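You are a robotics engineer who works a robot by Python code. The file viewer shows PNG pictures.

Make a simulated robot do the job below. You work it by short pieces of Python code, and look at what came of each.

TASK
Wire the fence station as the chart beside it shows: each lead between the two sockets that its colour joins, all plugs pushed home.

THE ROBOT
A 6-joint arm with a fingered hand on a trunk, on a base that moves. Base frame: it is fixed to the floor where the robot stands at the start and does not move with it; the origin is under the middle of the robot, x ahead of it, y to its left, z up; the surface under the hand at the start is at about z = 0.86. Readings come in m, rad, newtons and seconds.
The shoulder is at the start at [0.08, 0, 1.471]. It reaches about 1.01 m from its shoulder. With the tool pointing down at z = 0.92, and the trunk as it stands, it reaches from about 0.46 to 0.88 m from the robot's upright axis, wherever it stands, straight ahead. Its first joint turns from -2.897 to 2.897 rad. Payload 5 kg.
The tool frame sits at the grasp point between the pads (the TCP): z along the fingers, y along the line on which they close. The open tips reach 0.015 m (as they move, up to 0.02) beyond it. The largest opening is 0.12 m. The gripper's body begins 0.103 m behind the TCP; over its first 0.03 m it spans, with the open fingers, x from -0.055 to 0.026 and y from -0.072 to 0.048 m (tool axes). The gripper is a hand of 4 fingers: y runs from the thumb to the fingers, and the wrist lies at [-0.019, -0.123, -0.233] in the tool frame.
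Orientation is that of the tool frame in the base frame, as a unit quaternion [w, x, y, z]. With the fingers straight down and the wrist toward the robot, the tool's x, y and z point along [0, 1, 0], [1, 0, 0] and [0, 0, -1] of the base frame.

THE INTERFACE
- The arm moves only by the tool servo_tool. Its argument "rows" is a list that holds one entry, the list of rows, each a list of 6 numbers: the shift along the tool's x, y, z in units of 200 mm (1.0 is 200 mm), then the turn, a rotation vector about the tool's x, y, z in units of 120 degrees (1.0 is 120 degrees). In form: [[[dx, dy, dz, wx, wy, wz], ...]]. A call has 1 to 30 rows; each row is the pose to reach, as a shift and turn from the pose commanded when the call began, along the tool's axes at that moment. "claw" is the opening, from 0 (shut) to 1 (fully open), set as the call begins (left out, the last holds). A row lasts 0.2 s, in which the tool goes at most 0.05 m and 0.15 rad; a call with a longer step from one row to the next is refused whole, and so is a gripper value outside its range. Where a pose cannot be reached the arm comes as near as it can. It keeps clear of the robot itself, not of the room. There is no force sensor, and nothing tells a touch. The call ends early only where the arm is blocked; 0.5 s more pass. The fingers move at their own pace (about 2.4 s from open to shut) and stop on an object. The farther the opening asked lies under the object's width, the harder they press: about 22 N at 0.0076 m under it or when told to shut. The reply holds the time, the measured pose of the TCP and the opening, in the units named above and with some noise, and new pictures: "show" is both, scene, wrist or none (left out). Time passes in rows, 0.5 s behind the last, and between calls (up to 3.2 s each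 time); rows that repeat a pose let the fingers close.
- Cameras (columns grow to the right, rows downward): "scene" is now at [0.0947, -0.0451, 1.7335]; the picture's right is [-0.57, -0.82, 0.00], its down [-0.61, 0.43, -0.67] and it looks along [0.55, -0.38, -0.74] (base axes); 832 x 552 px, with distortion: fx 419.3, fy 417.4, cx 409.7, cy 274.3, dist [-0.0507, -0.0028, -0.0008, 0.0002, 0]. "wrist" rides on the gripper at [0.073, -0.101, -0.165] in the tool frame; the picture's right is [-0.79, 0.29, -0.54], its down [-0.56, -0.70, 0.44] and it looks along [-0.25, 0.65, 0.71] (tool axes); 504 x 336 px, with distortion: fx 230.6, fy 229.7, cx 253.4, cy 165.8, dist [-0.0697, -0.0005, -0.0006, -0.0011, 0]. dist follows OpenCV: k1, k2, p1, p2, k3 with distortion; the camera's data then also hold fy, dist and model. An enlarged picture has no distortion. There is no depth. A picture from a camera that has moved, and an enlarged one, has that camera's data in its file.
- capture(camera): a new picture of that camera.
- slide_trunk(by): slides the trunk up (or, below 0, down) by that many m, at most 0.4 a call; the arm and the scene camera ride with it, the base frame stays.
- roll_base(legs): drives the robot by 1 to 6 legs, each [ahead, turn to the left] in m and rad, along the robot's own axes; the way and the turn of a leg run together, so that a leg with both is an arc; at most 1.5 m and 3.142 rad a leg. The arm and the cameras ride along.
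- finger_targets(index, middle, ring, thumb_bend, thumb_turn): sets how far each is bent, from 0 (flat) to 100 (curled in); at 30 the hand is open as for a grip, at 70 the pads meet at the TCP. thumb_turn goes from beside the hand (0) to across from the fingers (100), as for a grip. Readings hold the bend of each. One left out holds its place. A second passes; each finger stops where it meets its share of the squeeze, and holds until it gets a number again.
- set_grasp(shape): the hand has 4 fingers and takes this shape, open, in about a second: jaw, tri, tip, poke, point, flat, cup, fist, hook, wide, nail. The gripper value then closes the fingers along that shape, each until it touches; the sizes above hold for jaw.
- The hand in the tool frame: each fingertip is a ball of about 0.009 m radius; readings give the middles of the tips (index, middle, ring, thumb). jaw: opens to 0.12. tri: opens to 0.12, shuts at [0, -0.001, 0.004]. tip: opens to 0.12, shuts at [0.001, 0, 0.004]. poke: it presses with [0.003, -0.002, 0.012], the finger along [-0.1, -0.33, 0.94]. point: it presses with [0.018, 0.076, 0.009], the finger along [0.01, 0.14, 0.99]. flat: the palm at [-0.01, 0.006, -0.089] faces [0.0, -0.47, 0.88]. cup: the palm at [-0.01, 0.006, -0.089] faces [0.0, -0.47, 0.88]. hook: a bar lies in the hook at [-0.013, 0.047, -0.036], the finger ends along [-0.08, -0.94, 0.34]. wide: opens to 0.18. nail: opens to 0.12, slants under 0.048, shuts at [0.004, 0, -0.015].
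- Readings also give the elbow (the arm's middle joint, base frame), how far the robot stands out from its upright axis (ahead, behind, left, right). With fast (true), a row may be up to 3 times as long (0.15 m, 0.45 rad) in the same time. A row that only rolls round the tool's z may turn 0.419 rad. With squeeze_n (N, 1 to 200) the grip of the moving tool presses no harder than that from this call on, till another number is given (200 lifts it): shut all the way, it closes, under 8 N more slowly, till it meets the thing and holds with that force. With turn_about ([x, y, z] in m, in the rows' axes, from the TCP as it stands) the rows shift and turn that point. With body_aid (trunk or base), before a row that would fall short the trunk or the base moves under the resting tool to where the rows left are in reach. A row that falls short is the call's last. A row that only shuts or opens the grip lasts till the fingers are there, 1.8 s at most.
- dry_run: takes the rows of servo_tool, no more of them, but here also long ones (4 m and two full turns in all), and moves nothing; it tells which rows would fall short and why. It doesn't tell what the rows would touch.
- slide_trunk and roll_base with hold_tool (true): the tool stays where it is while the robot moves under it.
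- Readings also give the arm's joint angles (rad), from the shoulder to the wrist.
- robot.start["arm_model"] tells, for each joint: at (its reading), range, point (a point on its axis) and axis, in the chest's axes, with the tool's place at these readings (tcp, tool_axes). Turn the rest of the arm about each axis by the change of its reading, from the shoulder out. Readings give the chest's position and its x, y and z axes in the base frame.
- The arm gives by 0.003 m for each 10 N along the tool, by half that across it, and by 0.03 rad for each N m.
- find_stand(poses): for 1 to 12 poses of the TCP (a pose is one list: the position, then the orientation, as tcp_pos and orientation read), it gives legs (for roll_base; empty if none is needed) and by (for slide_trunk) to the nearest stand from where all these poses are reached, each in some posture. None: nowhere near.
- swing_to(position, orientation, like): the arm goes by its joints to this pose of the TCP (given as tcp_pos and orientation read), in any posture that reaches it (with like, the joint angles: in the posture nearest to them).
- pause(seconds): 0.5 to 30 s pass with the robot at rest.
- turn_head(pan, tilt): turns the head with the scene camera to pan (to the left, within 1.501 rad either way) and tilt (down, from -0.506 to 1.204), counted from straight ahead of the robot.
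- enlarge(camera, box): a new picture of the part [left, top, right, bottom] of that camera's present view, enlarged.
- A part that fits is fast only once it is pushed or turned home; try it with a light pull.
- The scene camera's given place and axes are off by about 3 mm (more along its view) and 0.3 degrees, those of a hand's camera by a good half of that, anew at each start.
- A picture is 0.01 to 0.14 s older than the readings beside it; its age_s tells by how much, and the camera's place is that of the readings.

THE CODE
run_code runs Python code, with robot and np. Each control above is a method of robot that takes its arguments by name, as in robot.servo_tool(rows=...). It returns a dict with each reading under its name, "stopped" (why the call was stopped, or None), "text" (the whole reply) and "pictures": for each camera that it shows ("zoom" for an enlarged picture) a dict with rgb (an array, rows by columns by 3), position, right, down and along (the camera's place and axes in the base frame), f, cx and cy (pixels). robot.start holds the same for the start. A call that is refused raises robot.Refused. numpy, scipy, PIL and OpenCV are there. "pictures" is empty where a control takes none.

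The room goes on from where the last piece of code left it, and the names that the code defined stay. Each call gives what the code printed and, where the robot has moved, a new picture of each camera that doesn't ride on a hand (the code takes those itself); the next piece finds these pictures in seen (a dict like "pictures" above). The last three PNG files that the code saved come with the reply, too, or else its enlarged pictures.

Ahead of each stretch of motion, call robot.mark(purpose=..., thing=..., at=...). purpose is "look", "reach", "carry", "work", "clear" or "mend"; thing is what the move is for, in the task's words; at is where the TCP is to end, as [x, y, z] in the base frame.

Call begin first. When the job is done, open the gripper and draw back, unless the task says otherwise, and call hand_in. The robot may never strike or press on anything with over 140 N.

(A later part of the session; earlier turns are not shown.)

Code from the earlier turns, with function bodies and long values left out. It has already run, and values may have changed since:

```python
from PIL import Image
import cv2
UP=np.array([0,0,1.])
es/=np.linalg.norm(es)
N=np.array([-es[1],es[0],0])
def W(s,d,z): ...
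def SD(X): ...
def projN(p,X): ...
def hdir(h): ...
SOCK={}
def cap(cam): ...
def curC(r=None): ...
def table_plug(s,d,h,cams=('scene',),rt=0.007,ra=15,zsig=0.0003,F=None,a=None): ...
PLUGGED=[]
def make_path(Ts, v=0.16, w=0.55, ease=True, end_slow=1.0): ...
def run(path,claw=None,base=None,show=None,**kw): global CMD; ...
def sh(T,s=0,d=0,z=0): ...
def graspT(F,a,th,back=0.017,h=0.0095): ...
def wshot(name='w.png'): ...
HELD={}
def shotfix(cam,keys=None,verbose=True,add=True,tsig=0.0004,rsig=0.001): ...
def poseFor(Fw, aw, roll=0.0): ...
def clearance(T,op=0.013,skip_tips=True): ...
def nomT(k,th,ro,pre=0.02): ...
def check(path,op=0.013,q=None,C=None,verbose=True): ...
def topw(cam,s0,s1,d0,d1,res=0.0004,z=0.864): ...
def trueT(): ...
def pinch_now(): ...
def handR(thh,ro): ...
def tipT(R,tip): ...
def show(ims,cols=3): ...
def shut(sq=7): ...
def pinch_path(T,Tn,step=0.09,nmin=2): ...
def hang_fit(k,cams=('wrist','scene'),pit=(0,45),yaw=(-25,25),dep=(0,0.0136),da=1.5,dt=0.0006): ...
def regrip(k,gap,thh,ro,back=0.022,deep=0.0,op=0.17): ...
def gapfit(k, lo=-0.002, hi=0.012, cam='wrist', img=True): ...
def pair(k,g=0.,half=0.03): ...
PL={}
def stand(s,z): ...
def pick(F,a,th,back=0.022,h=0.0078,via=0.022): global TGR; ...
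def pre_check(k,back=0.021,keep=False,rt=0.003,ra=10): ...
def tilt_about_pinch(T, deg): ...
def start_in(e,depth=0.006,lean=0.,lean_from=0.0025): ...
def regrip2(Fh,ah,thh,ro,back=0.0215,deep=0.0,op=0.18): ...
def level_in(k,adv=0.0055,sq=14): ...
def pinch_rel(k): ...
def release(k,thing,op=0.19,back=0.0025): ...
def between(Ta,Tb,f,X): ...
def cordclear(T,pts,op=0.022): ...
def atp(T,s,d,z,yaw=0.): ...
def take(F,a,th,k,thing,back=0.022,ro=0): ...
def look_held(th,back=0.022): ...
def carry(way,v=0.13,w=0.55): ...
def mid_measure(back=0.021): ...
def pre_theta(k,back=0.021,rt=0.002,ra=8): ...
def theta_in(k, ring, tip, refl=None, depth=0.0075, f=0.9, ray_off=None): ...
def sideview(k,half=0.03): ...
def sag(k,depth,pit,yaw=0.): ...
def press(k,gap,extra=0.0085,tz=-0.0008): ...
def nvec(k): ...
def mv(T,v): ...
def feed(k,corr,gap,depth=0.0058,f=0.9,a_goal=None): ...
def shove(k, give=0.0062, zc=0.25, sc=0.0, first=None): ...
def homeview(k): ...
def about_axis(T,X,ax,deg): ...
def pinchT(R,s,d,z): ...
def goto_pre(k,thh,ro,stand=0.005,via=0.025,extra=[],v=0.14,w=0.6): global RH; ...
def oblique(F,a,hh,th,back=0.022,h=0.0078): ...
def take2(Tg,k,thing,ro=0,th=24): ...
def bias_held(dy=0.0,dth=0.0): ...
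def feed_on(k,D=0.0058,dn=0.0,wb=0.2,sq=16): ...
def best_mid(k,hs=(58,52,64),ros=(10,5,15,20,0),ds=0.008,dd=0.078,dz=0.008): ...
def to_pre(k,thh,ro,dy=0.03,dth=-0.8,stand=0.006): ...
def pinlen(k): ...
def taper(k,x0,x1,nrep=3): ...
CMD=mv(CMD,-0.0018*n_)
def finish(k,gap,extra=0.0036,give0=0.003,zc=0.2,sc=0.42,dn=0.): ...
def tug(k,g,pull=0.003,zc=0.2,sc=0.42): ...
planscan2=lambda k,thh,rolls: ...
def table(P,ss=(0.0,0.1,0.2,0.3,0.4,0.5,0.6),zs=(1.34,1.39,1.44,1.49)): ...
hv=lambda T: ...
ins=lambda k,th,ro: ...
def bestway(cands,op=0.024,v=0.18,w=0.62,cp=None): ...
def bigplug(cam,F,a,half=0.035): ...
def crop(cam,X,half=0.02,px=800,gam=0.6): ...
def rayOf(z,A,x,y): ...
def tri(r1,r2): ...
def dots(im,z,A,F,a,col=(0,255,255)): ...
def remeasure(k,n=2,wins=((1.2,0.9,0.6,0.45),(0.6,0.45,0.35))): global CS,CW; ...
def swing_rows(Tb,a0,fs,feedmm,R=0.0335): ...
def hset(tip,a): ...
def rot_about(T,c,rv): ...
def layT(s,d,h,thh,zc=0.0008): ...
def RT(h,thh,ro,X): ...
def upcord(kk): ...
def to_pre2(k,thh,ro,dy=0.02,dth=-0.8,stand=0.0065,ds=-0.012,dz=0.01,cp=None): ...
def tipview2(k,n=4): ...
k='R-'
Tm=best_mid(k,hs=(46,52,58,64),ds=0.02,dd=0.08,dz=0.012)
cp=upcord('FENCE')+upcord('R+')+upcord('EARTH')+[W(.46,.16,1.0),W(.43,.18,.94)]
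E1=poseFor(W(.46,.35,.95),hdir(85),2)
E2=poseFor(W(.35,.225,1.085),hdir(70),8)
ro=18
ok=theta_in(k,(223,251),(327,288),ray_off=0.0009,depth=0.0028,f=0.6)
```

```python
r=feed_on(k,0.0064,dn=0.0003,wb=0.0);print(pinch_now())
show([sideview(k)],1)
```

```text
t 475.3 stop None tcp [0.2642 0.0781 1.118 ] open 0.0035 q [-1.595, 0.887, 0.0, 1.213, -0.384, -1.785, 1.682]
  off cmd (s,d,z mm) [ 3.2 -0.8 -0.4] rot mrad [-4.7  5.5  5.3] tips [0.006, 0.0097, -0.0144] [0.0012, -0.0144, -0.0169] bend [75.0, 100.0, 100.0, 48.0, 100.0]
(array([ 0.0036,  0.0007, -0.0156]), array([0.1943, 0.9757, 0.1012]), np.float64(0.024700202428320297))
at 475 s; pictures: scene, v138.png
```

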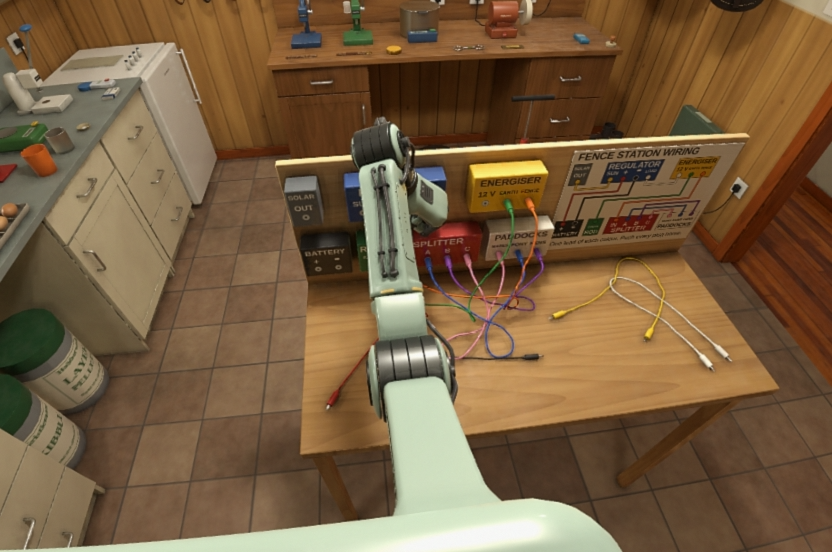

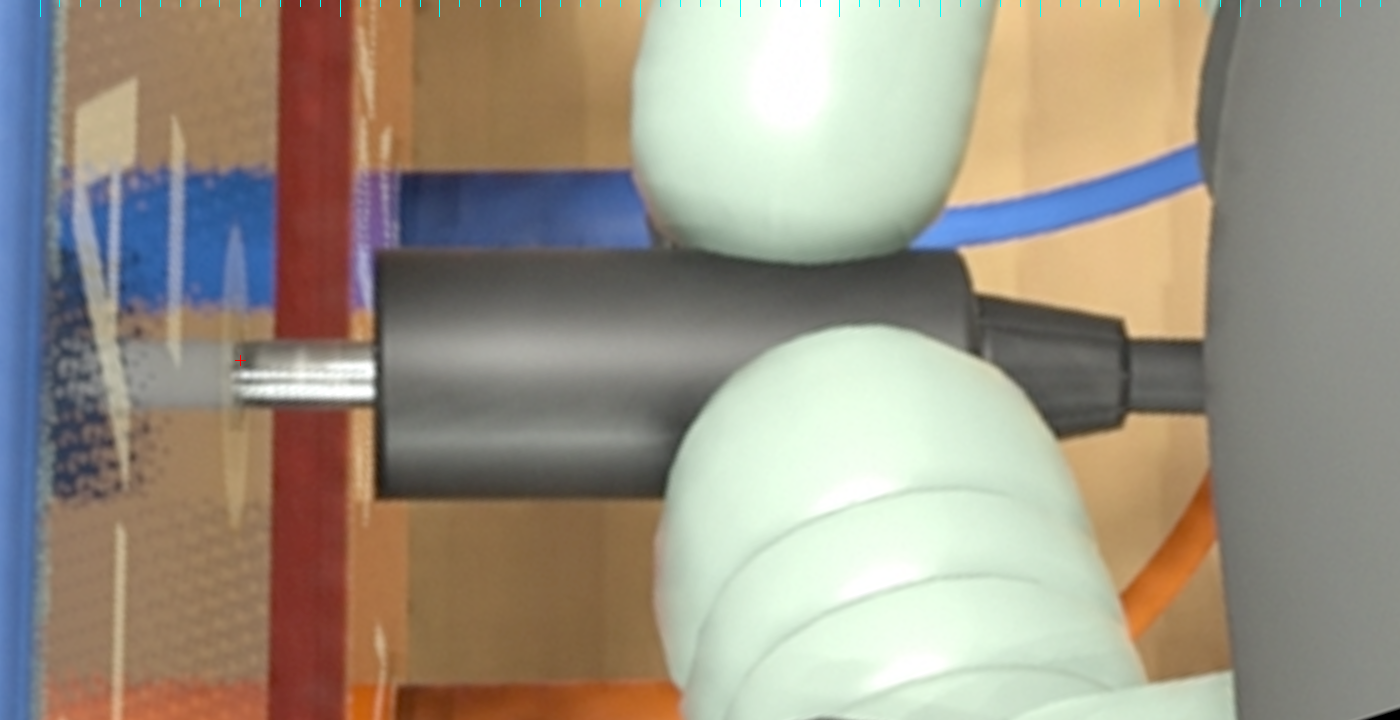

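```python
Fh,ah=sag(k,0.0066,2.8); Tn=regrip2(Fh,ah,25,ro,back=0.0385,deep=-0.0018,op=0.16)
print(pinch_now(),np.round(pinch_rel(k)*1e3,1),np.round([nvec(k)[0]@es,nvec(k)[0][2]],2),np.round([nvec(k)[1]@es,nvec(k)[1][2]],2))
show([sideview(k)],1)
```

```text
rows 3 ik err 0.0000 margin 0.22 elbow 1.25 step 0.05 forearm 0.267 q [-1.6   0.81  1.35 -0.37 -1.78  1.66] {'table': (0.2534, 2, 2), 'board': (0.0717, 11, 0), 'box': (0.0257, 11, 0), 'plug': (0.0082, 11, 0)}
t 477.5 stop None tcp [0.2614 0.0929 1.115 ] open 0.0217 q [-1.59, 0.808, 0.0, 1.347, -0.367, -1.785, 1.642]
  off cmd (s,d,z mm) [3.  1.2 0.3] rot mrad [ 2.2 -9.3 -2. ] tips [0.0041, 0.0201, -0.0151] [0.0026, -0.0199, -0.0165] bend [72.0, 93.0, 95.0, 48.0, 100.0]
 pinch [ 1.8 46.1 -0.2] goal [ 0.5 45.5 -0.5]
(array([ 0.0034,  0.0031, -0.0158]), array([0.0375, 0.9987, 0.035 ]), np.float64(0.04005259042808593)) [ 1.8 46.1 -0.2] [0.98 0.21] [ 0.21 -0.98]
at 477 s; pictures: scene, v139.png
```

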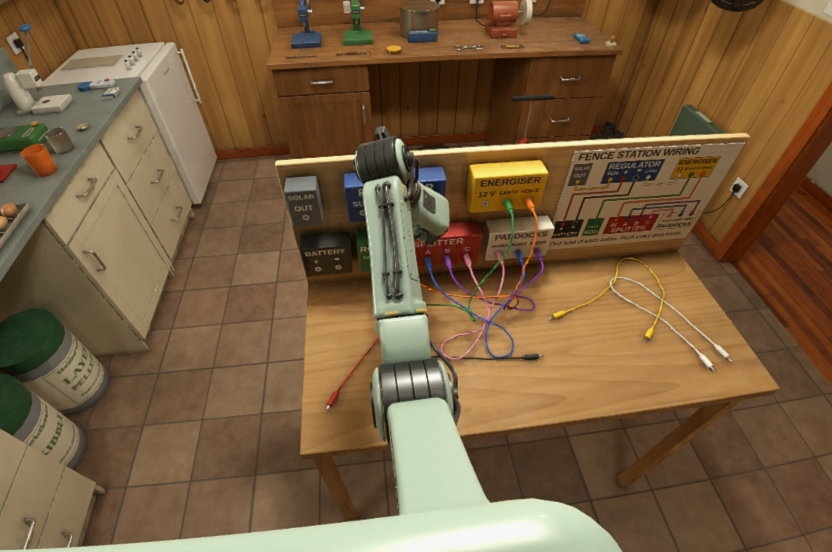

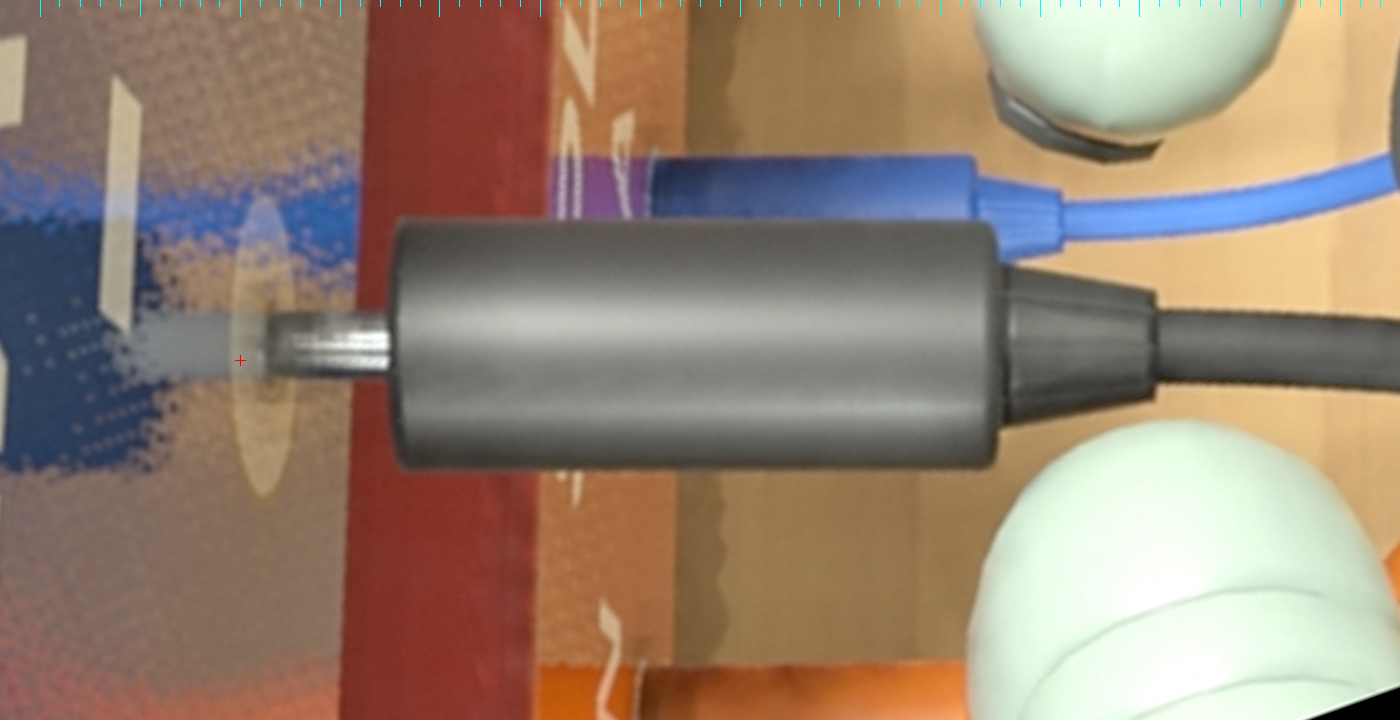

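```python
r=run([CMD]*3,base=CMD,claw=0.0,squeeze_n=12)
print(pinch_now(),np.round(pinch_rel(k)*1e3,1))
show([sideview(k)],1)
```

```text
t 479.7 stop None tcp [0.2614 0.0927 1.1146] open 0.0016 q [-1.59, 0.81, 0.0, 1.346, -0.367, -1.787, 1.641]
  off cmd (s,d,z mm) [ 3.   1.  -0.1] rot mrad [  3.6 -13.4  -1. ] tips [0.0055, 0.0094, -0.0141] [0.003, -0.0125, -0.0158] bend [75.0, 100.0, 100.0, 49.0, 100.0]
(array([ 0.0043,  0.0014, -0.015 ]), array([0.1131, 0.9906, 0.0769]), np.float64(0.022107690969434147)) [ 0.9 44.8 -0.1]
at 480 s; pictures: scene, v140.png
```

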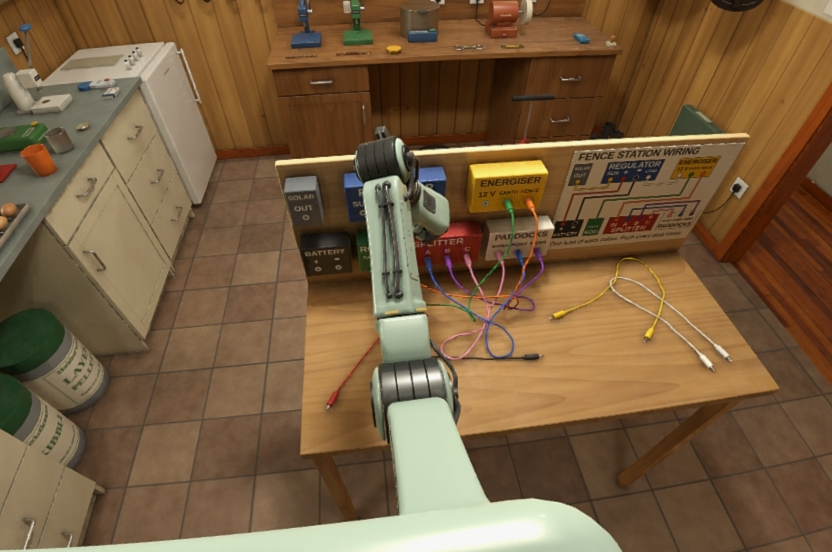

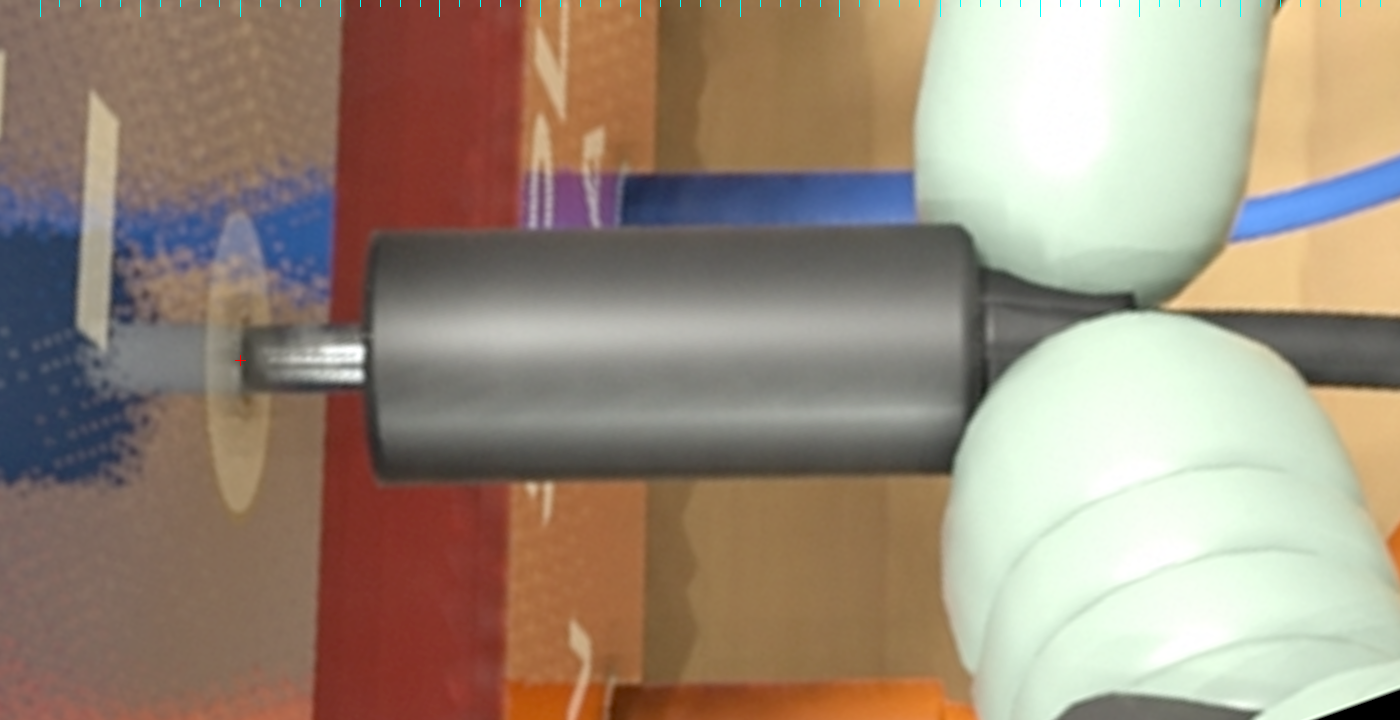

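```python
def home_push(k,togo,ls,lz,ro,give=6.2,dr=0.36):
    Tb=CMD;D=togo+give;u=np.array([np.cos(np.radians(10-ro)),np.sin(np.radians(10-ro))]);rows=[]
    for f,lv,g in((0.175,0.8,0.8),(0.375,1,2.8),(0.58,1,3.6),(0.79,1,4.0),(1,1,give)):
        rows.append(sh(Tb,d=-D*f*1e-3,s=(ls*lv-dr*g*u[0])*1e-3,z=(lz*lv-dr*g*u[1])*1e-3))
    run(rows,base=CMD,claw=0,squeeze_n=14);print(pinch_now()[2],np.round(pinch_rel(k)*1e3,1))
home_push(k,8.1,-1.0,1.3,ro)
show([sideview(k)],1)
```

```text
t 481.0 stop None tcp [0.2615 0.0834 1.1158] open 0.0004 q [-1.593, 0.833, 0.0, 1.295, -0.368, -1.761, 1.658]
  off cmd (s,d,z mm) [ 6.3  6.  -0.5] rot mrad [ 2.4 -2.6  1.3] tips [0.005, 0.0085, -0.0149] [0.0007, -0.0124, -0.0163] bend [75.0, 100.0, 100.0, 50.0, 100.0]
0.021383638605251446 [ 1.2 37.6  0.9]
at 481 s; pictures: scene, v141.png
```

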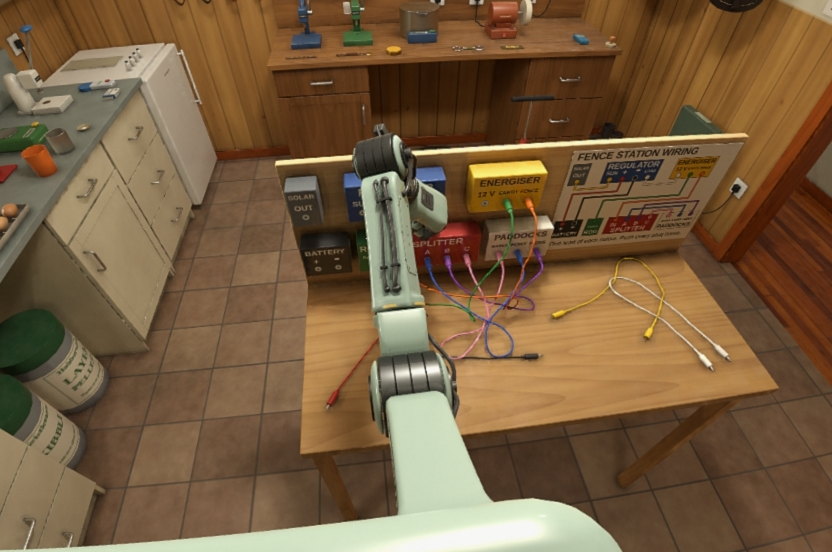

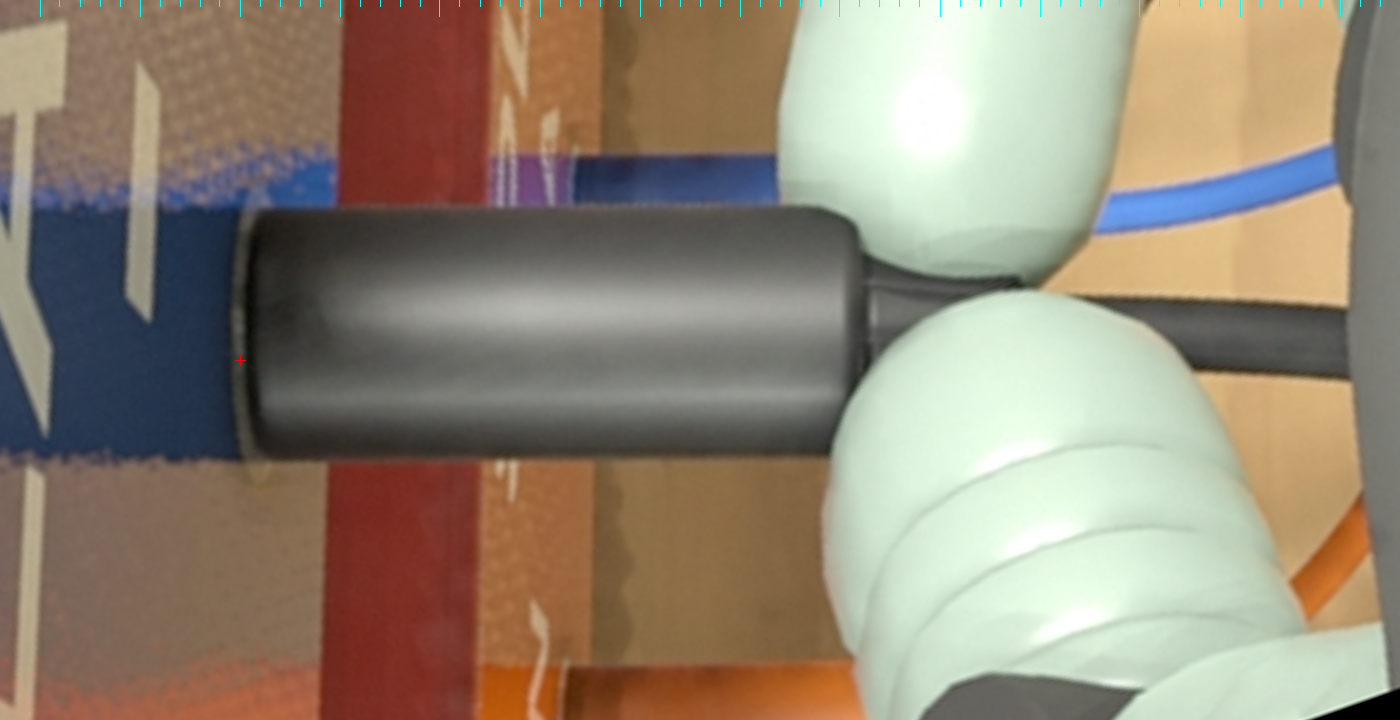

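```python
Tb=CMD
r=run([sh(Tb,d=-0.001,s=-0.0004),sh(Tb,d=-0.0018,s=-0.0007)],base=CMD)
print(np.round(pinch_rel(k)*1e3,1));im=sideview(k)
tug(k,0.0075,sc=0.38,zc=0.0)
show([im[100:620,:1100],sideview(k)[100:620,:1100]],1)
shotfix('scene',add=False,verbose=False);Image.fromarray(topw('scene',0.0,0.65,0.03,0.45,res=0.0006)).save('t.png')
```

```text
t 481.5 stop None tcp [0.2614 0.0832 1.1159] open 0.0004 q [-1.593, 0.836, 0.0, 1.29, -0.37, -1.761, 1.662]
  off cmd (s,d,z mm) [ 6.9  7.7 -0.4] rot mrad [ 1.8 -6.5  1.8] tips [0.005, 0.0085, -0.0149] [0.0007, -0.0124, -0.0163] bend [75.0, 100.0, 100.0, 50.0, 100.0]
[-0.1 36.4  1.4]
t 482.4 stop None tcp [0.2612 0.0844 1.1163] open 0.0 q [-1.592, 0.822, 0.0, 1.321, -0.368, -1.77, 1.651]
  off cmd (s,d,z mm) [ 3.8 -1.7  0. ] rot mrad [ 3.3 -3.2 -2.5] tips [0.005, 0.0085, -0.0149] [0.0029, -0.0129, -0.0156] bend [75.0, 100.0, 100.0, 50.0, 100.0]
 pinch [-0.6 38.   1.6]
at 482 s; pictures: scene, v142.png, t.png
```

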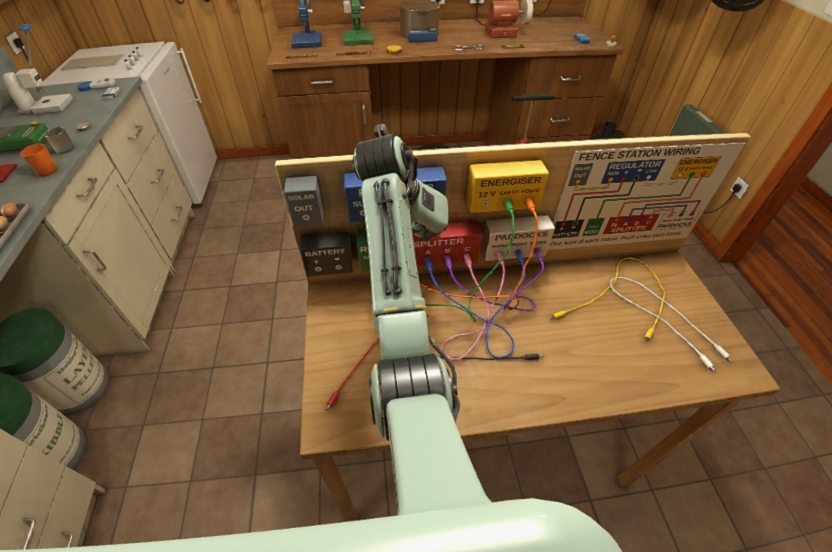

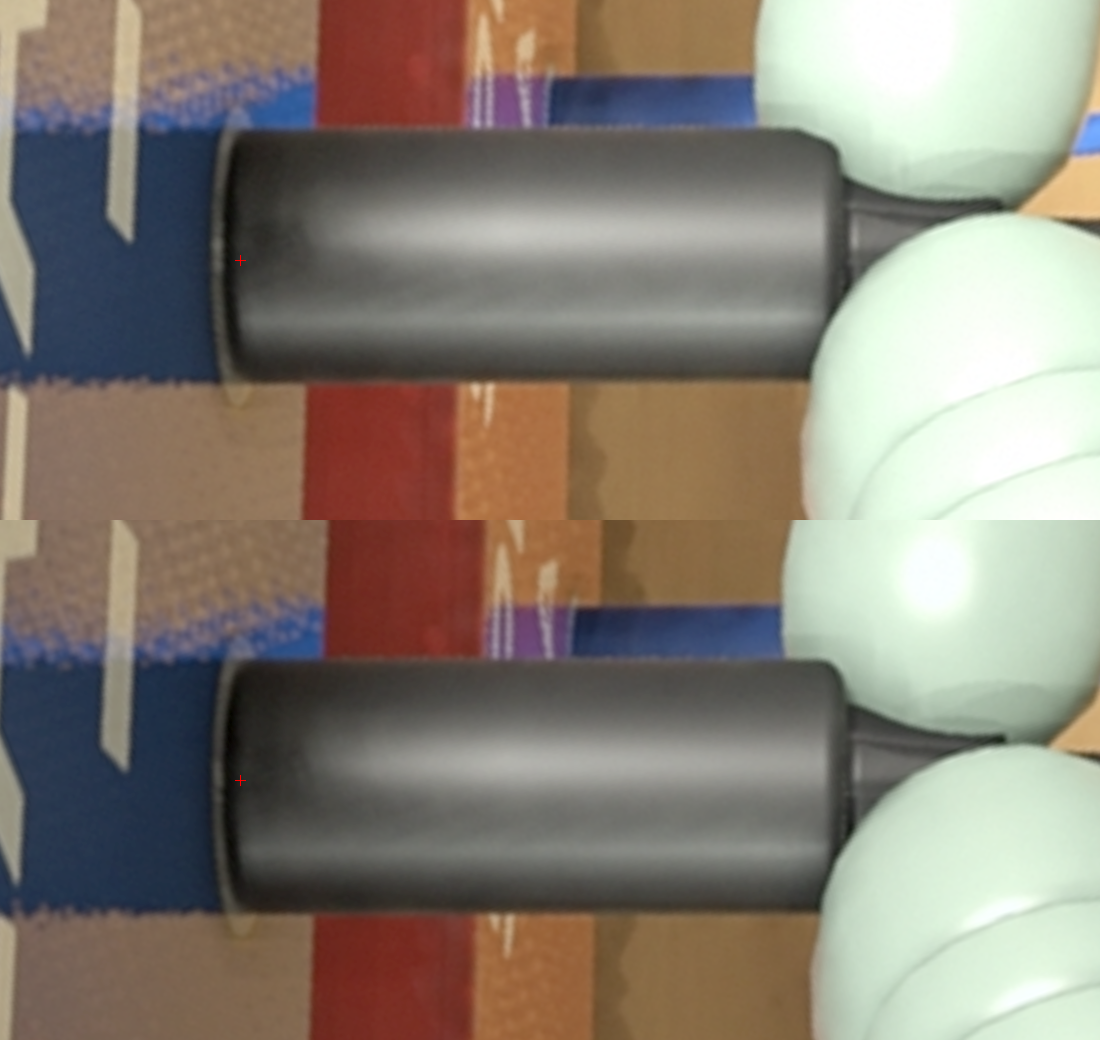

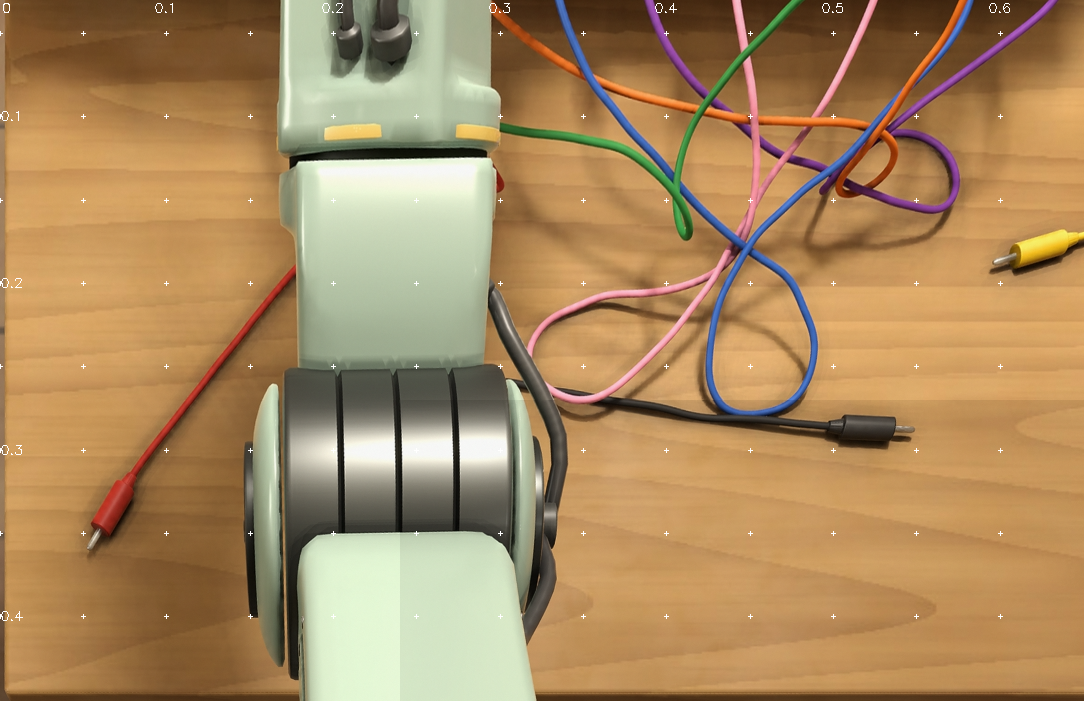

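```python
F,a,ims=table_plug(.521,.288,-92);PL['K1']=(F,a)
F,a,ims=table_plug(.065,.334,148);PL['R1']=(F,a)
SH0=SD(curC()[:3,:3]@[0.08,0,0]+curC()[:3,3]);print(SH0)
table({'K1 th-92':hv(oblique(*PL['K1'],-92,24)),'K1 th-75':hv(oblique(*PL['K1'],-75,24)),'K1 ph':hv(oblique(*PL['K1'],-92,150)),'R1 th148':hv(oblique(*PL['R1'],148,24)),'R1 th132':hv(oblique(*PL['R1'],132,24)),
 'B- th0':ins('B-',24,0),'B- th-10':ins('B-',24,-10),'B+ th-18':ins('B+',24,-18)},ss=(0.0,0.05,0.1,0.15,0.22),zs=(1.36,1.40,1.444))
PLUGGED.append(k)
planscan2('B-',24,(8,0,-8,-16));planscan2('B+',24,(-14,-18,-22))
```

```text
plug mid [0.5187 0.2879 0.8664] head -92.5 pitch 0.3 score 11.4 ['27:0.03 16:0.09 6:0.09 4:-0.10 2:-0.04 3:0.14']
plug mid [0.0679 0.336  0.8664] head 149.3 pitch 0.2 score 24.8 ['27:-0.01 15:0.09 4:0.02 6:-0.02 0:0.00 3:-0.06']
[0.2212 0.832  1.4442]
K1 th-92         .   .   .   .   . |   .   .   .   .   . |   .   .   .   .   .
K1 th-75         .   .   .  10   . |   .   .   .   .   8 |   .   .   .   .   .
K1 ph           88  89  84  80  75 |  77  94  95  91  86 |  61  81  95 103  97
R1 th148         .   1   6  11  19 |   6   9  13  18  26 |  15  18  22  27  35
R1 th132        10  14  18  24  32 |  17  21  26  31  40 |  26  30  35  41  49
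B- th0          45  41  38  36  34 |  53  49  45  43  42 |  62  58  55  48  24
B- th-10        49  45  41  38  36 |  56  52  48  45  18 |  57  52  43  28   .
B+ th-18        48  43  40  28   . |  54  47  31   .   . |  38  25   .   .   .
24 8 cam [0.01  0.068 1.16 ] {'table': (0.1002, 2), 'board': (0.0487, 18), 'box': (0.0042, 18), 'plug': (0.0145, 3)} 0.25 0.50
24 0 cam [-0.016  0.068  1.146] {'table': (0.1053, 2), 'board': (0.0507, 18), 'box': (0.0101, 0), 'plug': (0.0223, 3)} -1.00 0.35
24 -8 cam [-0.039  0.068  1.129] {'table': (0.1005, 11), 'board': (0.0561, 0), 'box': (0.0101, 0), 'plug': (0.0306, 3)} -1.00 0.03
24 -16 cam [-0.06   0.068  1.108] {'table': (0.0936, 11), 'board': (0.0561, 0), 'box': (0.0101, 0), 'plug': (0.0341, 2)} -1.00 -1.00
24 -14 cam [-0.103  0.068  1.114] {'table': (0.0953, 11), 'board': (0.0561, 0), 'box': (0.0101, 0), 'plug': (0.0762, 3)} -1.00 -1.00
24 -18 cam [-0.113  0.068  1.103] {'table': (0.0919, 11), 'board': (0.0561, 0), 'box': (0.0101, 0), 'plug': (0.0802, 3)} -1.00 -1.00
24 -22 cam [-0.122  0.068  1.091] {'table': (0.0884, 11), 'board': (0.0561, 0), 'box': (0.0101, 0), 'plug': (0.0833, 2)} -1.00 -1.00
at 482 s; pictures: 4343_zoom.png, 4345_zoom.png
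```

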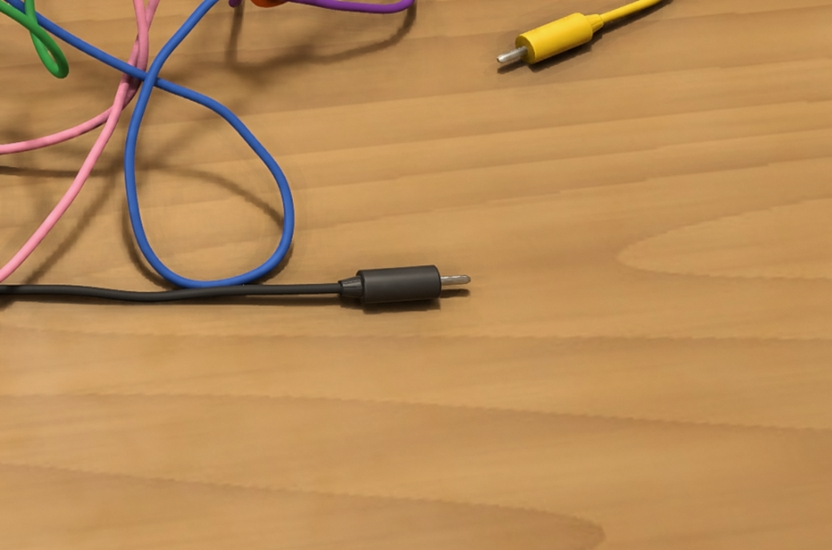

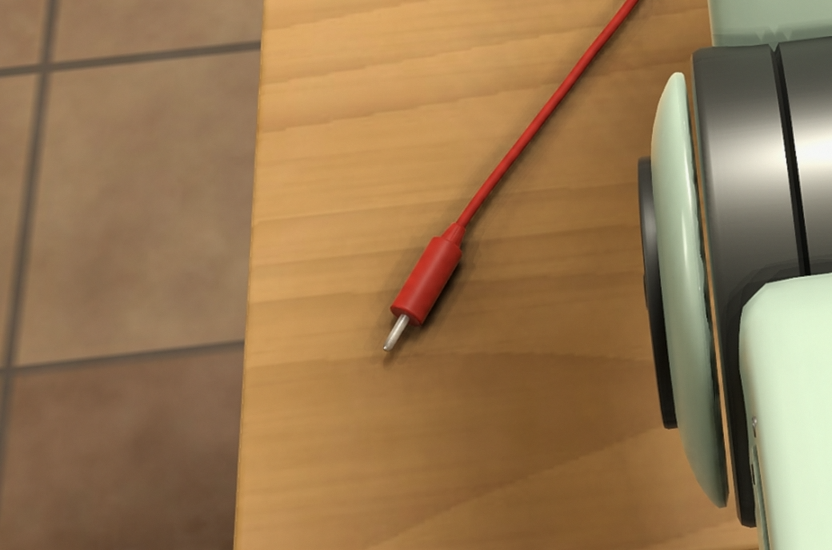

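```python
table({'B- ph-5':ins('B-',152,-5)+ins('B-',135,-5),'B- ph-15':ins('B-',152,-15)+ins('B-',135,-15),'B- ph-25':ins('B-',152,-25)+ins('B-',135,-25)},ss=(0.0,0.05,0.1,0.15,0.22),zs=(1.36,1.40,1.444))
cpR=upcord('R+')+[W(.225,.145,1.0),W(.24,.16,.95),W(.27,.18,.89)]+upcord('R-')+[W(.26,.15,1.0),W(.24,.19,.93)]+[W(.178,.10,.968),W(.19,.13,.95),W(.22,.16,.935)]
for th in(152,135):
    for ro_ in(-5,-15,-25): T=nomT('B-',th,ro_,0.03 if th>140 else 0.021);print(th,ro_,clearance(T,0.022),'cords %.3f'%cordclear(T,cpR))
```

```text
B- ph-5         41  44  46  49  54 |  27  42  50  55  56 |   .  24  35  41  43
B- ph-15        42  42  44  46  50 |  44  51  52  54  58 |  28  40  46  48  46
B- ph-25        41  41  42  44  48 |  50  50  51  53  57 |  41  48  51  51  45
152 -5 {'table': (0.1014, 2), 'board': (0.0445, 7), 'box': (-0.0015, 7), 'plug': (0.0182, 11)} cords 0.017
152 -15 {'table': (0.095, 2), 'board': (0.0445, 7), 'box': (-0.0015, 7), 'plug': (0.0245, 11)} cords 0.033
152 -25 {'table': (0.0888, 2), 'board': (0.0445, 7), 'box': (-0.0015, 7), 'plug': (0.0323, 11)} cords 0.040
135 -5 {'table': (0.1003, 2), 'board': (0.0491, 7), 'box': (0.0031, 7), 'plug': (0.0175, 11)} cords 0.027
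135 -15 {'table': (0.094, 2), 'board': (0.0491, 7), 'box': (0.0031, 7), 'plug': (0.0233, 11)} cords 0.034
135 -25 {'table': (0.0878, 2), 'board': (0.0491, 7), 'box': (0.0031, 7), 'plug': (0.0307, 11)} cords 0.041
at 482 s; pictures: none, as the robot has not moved
```

```python
T0_,T1_=release('R-','black lead plug in REGULATOR -',op=0.17,back=0.0015)
F,a=PL['K1'];Th=sh(graspT(F,a,152,0.024,0.0078),z=0.035)
cp=cpR+upcord('EARTH')+[W(.46,.16,1.0),W(.43,.18,.94),W(.39,.2,.92)]
c=[[T0_,T1_,between(T1_,Th,f1,W(s1,d1,z1)),between(T1_,Th,0.85,W(.49,.295,.96)),Th] for f1,s1,d1,z1 in((0.2,.31,.2,1.12),(0.35,.33,.22,1.10),(0.3,.33,.24,1.08))]
o=bestway(c,cp=cp);way=c[int(np.argmax([min(x[0],0.2)+x[2] for x in o]))]
path=make_path(way,v=0.18,w=0.62);ok,q=check(path,0.024)
if ok:
    robot.mark(purpose='reach',thing='black lead, second plug',at=Th[:3,3].tolist());run(path,base=T0_,claw=0.19)
    F2,a2,ims=table_plug(0,0,0,cams=('wrist',),rt=0.004,ra=8,F=F,a=a);show(ims+[crop('wrist',F-0.02*a,0.06,px=480,gam=0.8)[0]],2)
```

```text
t 483.5 stop None tcp [0.2621 0.0847 1.116 ] open 0.0218 q [-1.592, 0.824, 0.0, 1.319, -0.367, -1.768, 1.649]
  off cmd (s,d,z mm) [ 4.8  0.1 -0.3] rot mrad [ 3.5 -5.3 -4.2] tips [0.0037, 0.0204, -0.0148] [0.0035, -0.0209, -0.0158] bend [72.0, 93.0, 95.0, 48.0, 100.0]
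[(np.float64(0.075), 20, np.float64(0.036)), (np.float64(0.108), 19, np.float64(0.036)), (np.float64(0.096), 20, np.float64(0.034))]
rows 19 ik err 0.0001 margin 0.11 elbow 1.33 step 0.15 forearm 0.166 q [-1.13  0.24  1.59 -0.13 -1.05 -0.55] {'table': (0.0371, 2, 18), 'board': (0.078, 0, 0), 'box': (0.032, 0, 0), 'plug': (0.0079, 0, 0)}
t 487.8 stop None tcp [0.523  0.2904 0.8904] open 0.0227 q [-1.124, 0.232, 0.0, 1.59, -0.129, -1.042, -0.557]
  off cmd (s,d,z mm) [2.7 1.5 0.5] rot mrad [ 0.5 -7.  -1.9] tips [0.004, 0.0206, -0.0135] [0.0024, -0.0218, -0.0164] bend [72.0, 93.0, 95.0, 48.0, 100.0]
plug mid [0.5177 0.2869 0.8661] head -92.1 pitch -0.6 score 12.0 ['27:-0.02 1:0.08 4:-0.12 6:-0.10 3:-0.14 0:0.00']
at 488 s; pictures: scene, v143.png
```

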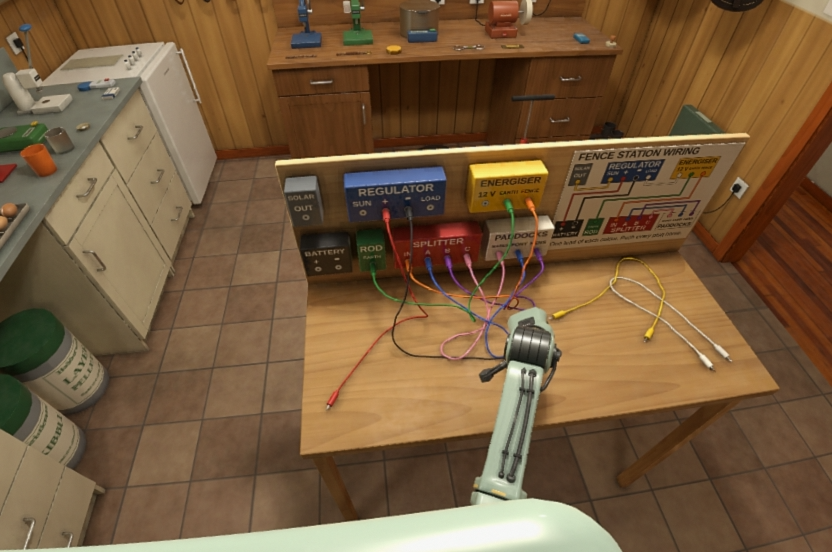

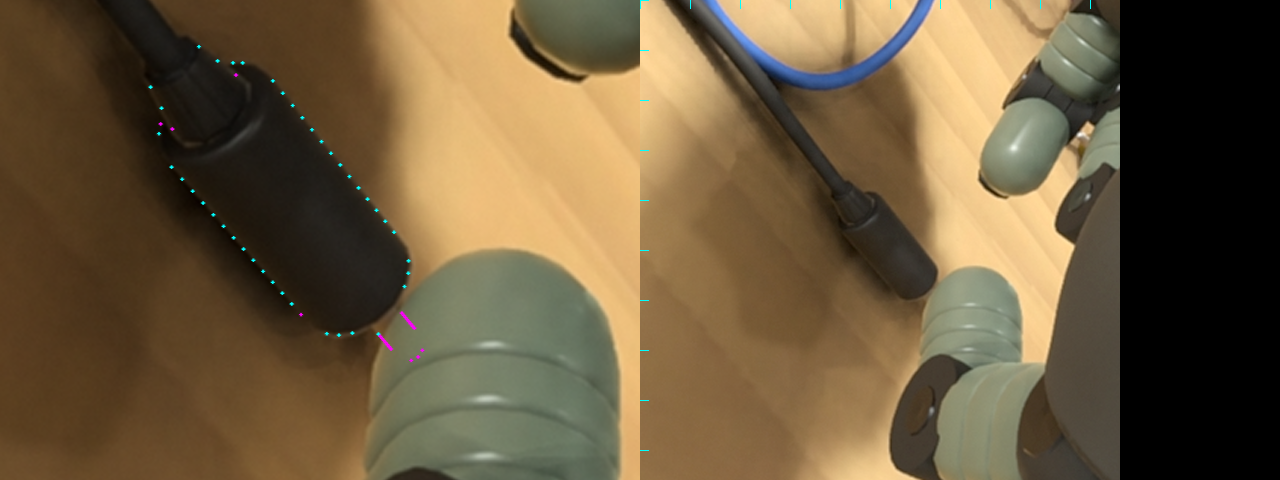

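```python
k='B-'
ok=take2(graspT(F2,a2,151,0.0245,0.0075),k,'black lead, second plug',ro=-10,th=151)
print(ok)
if ok: F,a=look_held(151,0.024)
```

```text
rows 4 ik err 0.0000 margin 0.98 elbow 1.50 step 0.04 forearm 0.136 q [-1.14  0.22  1.5  -0.15 -0.94 -0.53] {'table': (0.0018, 2, 3), 'board': (0.2161, 3, 3), 'box': (0.1743, 3, 0), 'plug': (0.1401, 3, 0)}
t 488.8 stop None tcp [0.5211 0.2864 0.8587] open 0.023 q [-1.138, 0.23, 0.0, 1.499, -0.157, -0.946, -0.524]
  off cmd (s,d,z mm) [ 2.  -1.6  3.9] rot mrad [3.6 4.4 5.4] tips [0.0042, 0.0207, -0.014] [0.0024, -0.0218, -0.0164] bend [72.0, 93.0, 95.0, 48.0, 100.0]
 pinch height 10.8
t 490.9 stop None tcp [0.5214 0.2848 0.8584] open 0.0087 q [-1.138, 0.23, 0.0, 1.497, -0.154, -0.944, -0.525]
  tips [0.0047, 0.0116, -0.0154] [0.0025, -0.0148, -0.0169] bend [74.0, 99.0, 100.0, 48.0, 100.0]
 tips apart 26.5
t 491.9 stop None tcp [0.5199 0.2875 0.8803] open 0.0067 q [-1.138, 0.232, 0.0, 1.562, -0.147, -1.012, -0.539]
  off cmd (s,d,z mm) [ 0.8 -0.5  1.5] rot mrad [2.  3.2 5.8] tips [0.0061, 0.0121, -0.0149] [0.0037, -0.015, -0.0161] bend [74.0, 100.0, 100.0, 48.0, 100.0]
True
 held tip [-28.3   2.6   7.7] a [-0.884  0.004  0.468] theta 152.1 front 26.5 off axis [2.3 0.8 4.4] a.y -0.053 tips 27.2 ['13:-0.02 0:0.00 6:-0.10 3:0.03 4:0.01 0:0.00']
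at 492 s; pictures: scene, v144.png
```

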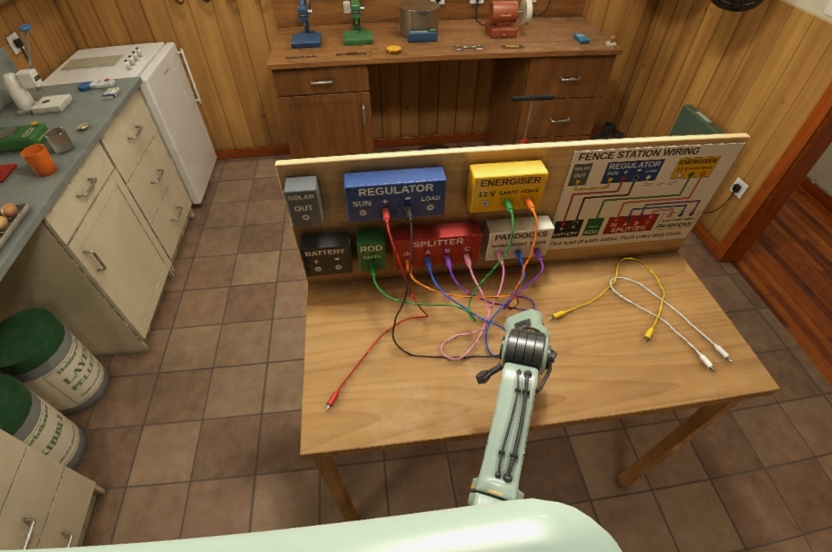

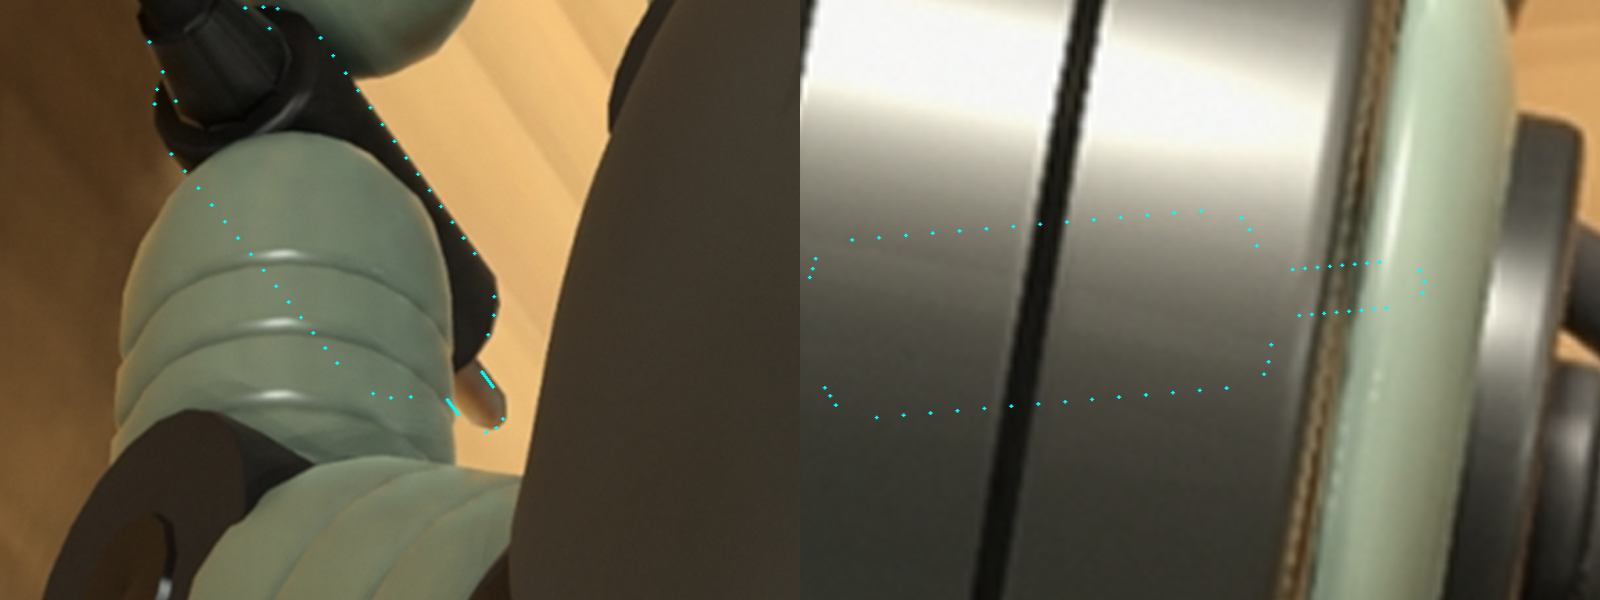

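```python
ro=-10
RH=handR(152,ro);T1=tipT(RH,SOCK[k]-0.025*N);T2=tipT(RH,SOCK[k]-0.007*N)
cp=cpR+[W(.225,.225,.88)]
c=[[trueT(),poseFor(W(.47,.32,.915),hdir(h0),0),poseFor(W(.28,d1,.935),hdir(h1),-4),poseFor(W(.115,d2,.962),hdir(h2),-8),T1,T2] for h0,d1,h1,d2,h2 in((-72,.32,-30,.2,-6),(-75,.31,-40,.2,-12))]
o=bestway(c,cp=cp,v=0.14,w=0.6);way=c[int(np.argmax([min(x[0],0.2)+x[2] for x in o]))]
robot.mark(purpose='carry',thing='black lead, second plug, to BATTERY -',at=T2[:3,3].tolist())
ok=goto_pre(k,152,ro,stand=0.007,via=0.025,extra=way[1:4],v=0.14)
if ok:
    e=pre_check(k,0.025,keep=True,rt=0.004,ra=14)
```

```text
[(np.float64(0.508), 25, np.float64(0.03)), (np.float64(0.563), 25, np.float64(0.03))]
rows 26 ik err 0.0001 margin 0.51 elbow 0.94 step 0.13 forearm 0.159 q [-1.63  0.78  0.94  0.48 -1.29 -1.74] {'table': (0.0291, 2, 0), 'board': (0.0607, 7, 25), 'box': (0.0147, 7, 25), 'plug': (0.0324, 11, 25)}
t 497.6 stop None tcp [0.0995 0.0856 0.964 ] open 0.0058 q [-1.63, 0.778, 0.0, 0.951, 0.482, -1.293, -1.747]
  off cmd (s,d,z mm) [-0.   0.  -0.3] rot mrad [ 1.5 -3.9 -2.7] tips [0.0043, 0.0123, -0.0142] [0.0037, -0.015, -0.0161] bend [74.0, 100.0, 100.0, 48.0, 100.0]
 fix wrist [] [0. 0. 0. 0. 0. 0.] rms 0.00
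 held tip [-29.    2.5   6.5] a [-0.903  0.016  0.429] theta 154.6 front 25.5 off axis [2.3 0.2 4.9] a.y 0.025 tips 27.4 ['12:-0.04 0:0.00 4:0.02 3:0.02 4:0.03 0:0.00']
 tip - socket (s,d,z) mm [0.68 5.75 1.94] axis: right -1.3 up 2.7 deg
at 499 s; pictures: scene, v145.png
```

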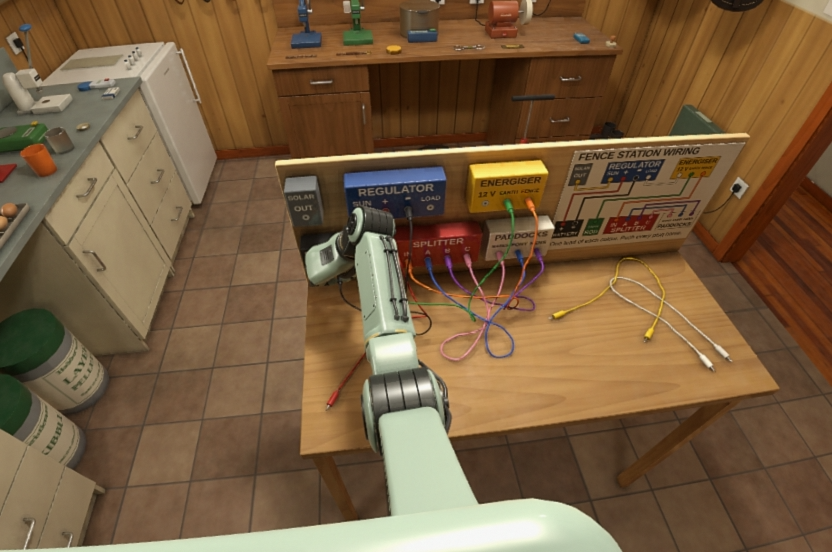

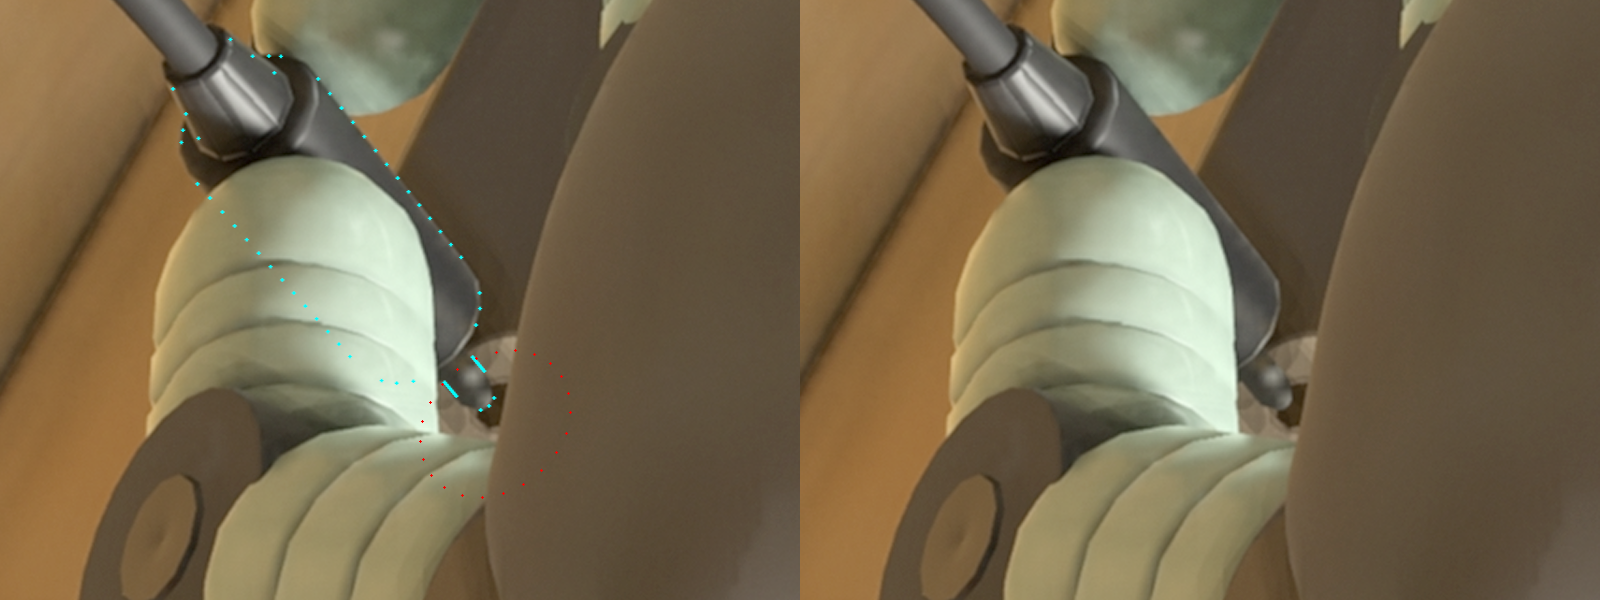

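```python
wshot('w.png')
CW=crop('wrist',SOCK[k],0.011,px=800,gam=0.7);iw=CW[0].copy();t=np.linspace(0,6.28,48)[:,None];A=CW[2]
for rr in(0.0075,0.0021):
    u,v,_=projN(CW[1],SOCK[k]+rr*(np.cos(t)*es+np.sin(t)*UP))
    for x,y in zip(u,v): cv2.circle(iw,(int(A[0,0]*x+A[0,2]),int(A[1,1]*y+A[1,2])),1,(255,0,0),-1)
T=trueT();F=T[:3,:3]@HELD['F']+T[:3,3];a=T[:3,:3]@HELD['a']
C2=crop('wrist',SOCK['ROD']-0.012*N,0.028,px=800)
show([dots(iw,CW[1],CW[2],F,a),dots(*C2,SOCK['ROD'],N)],2)
```

```text
at 499 s; pictures: w.png, v146.png
```

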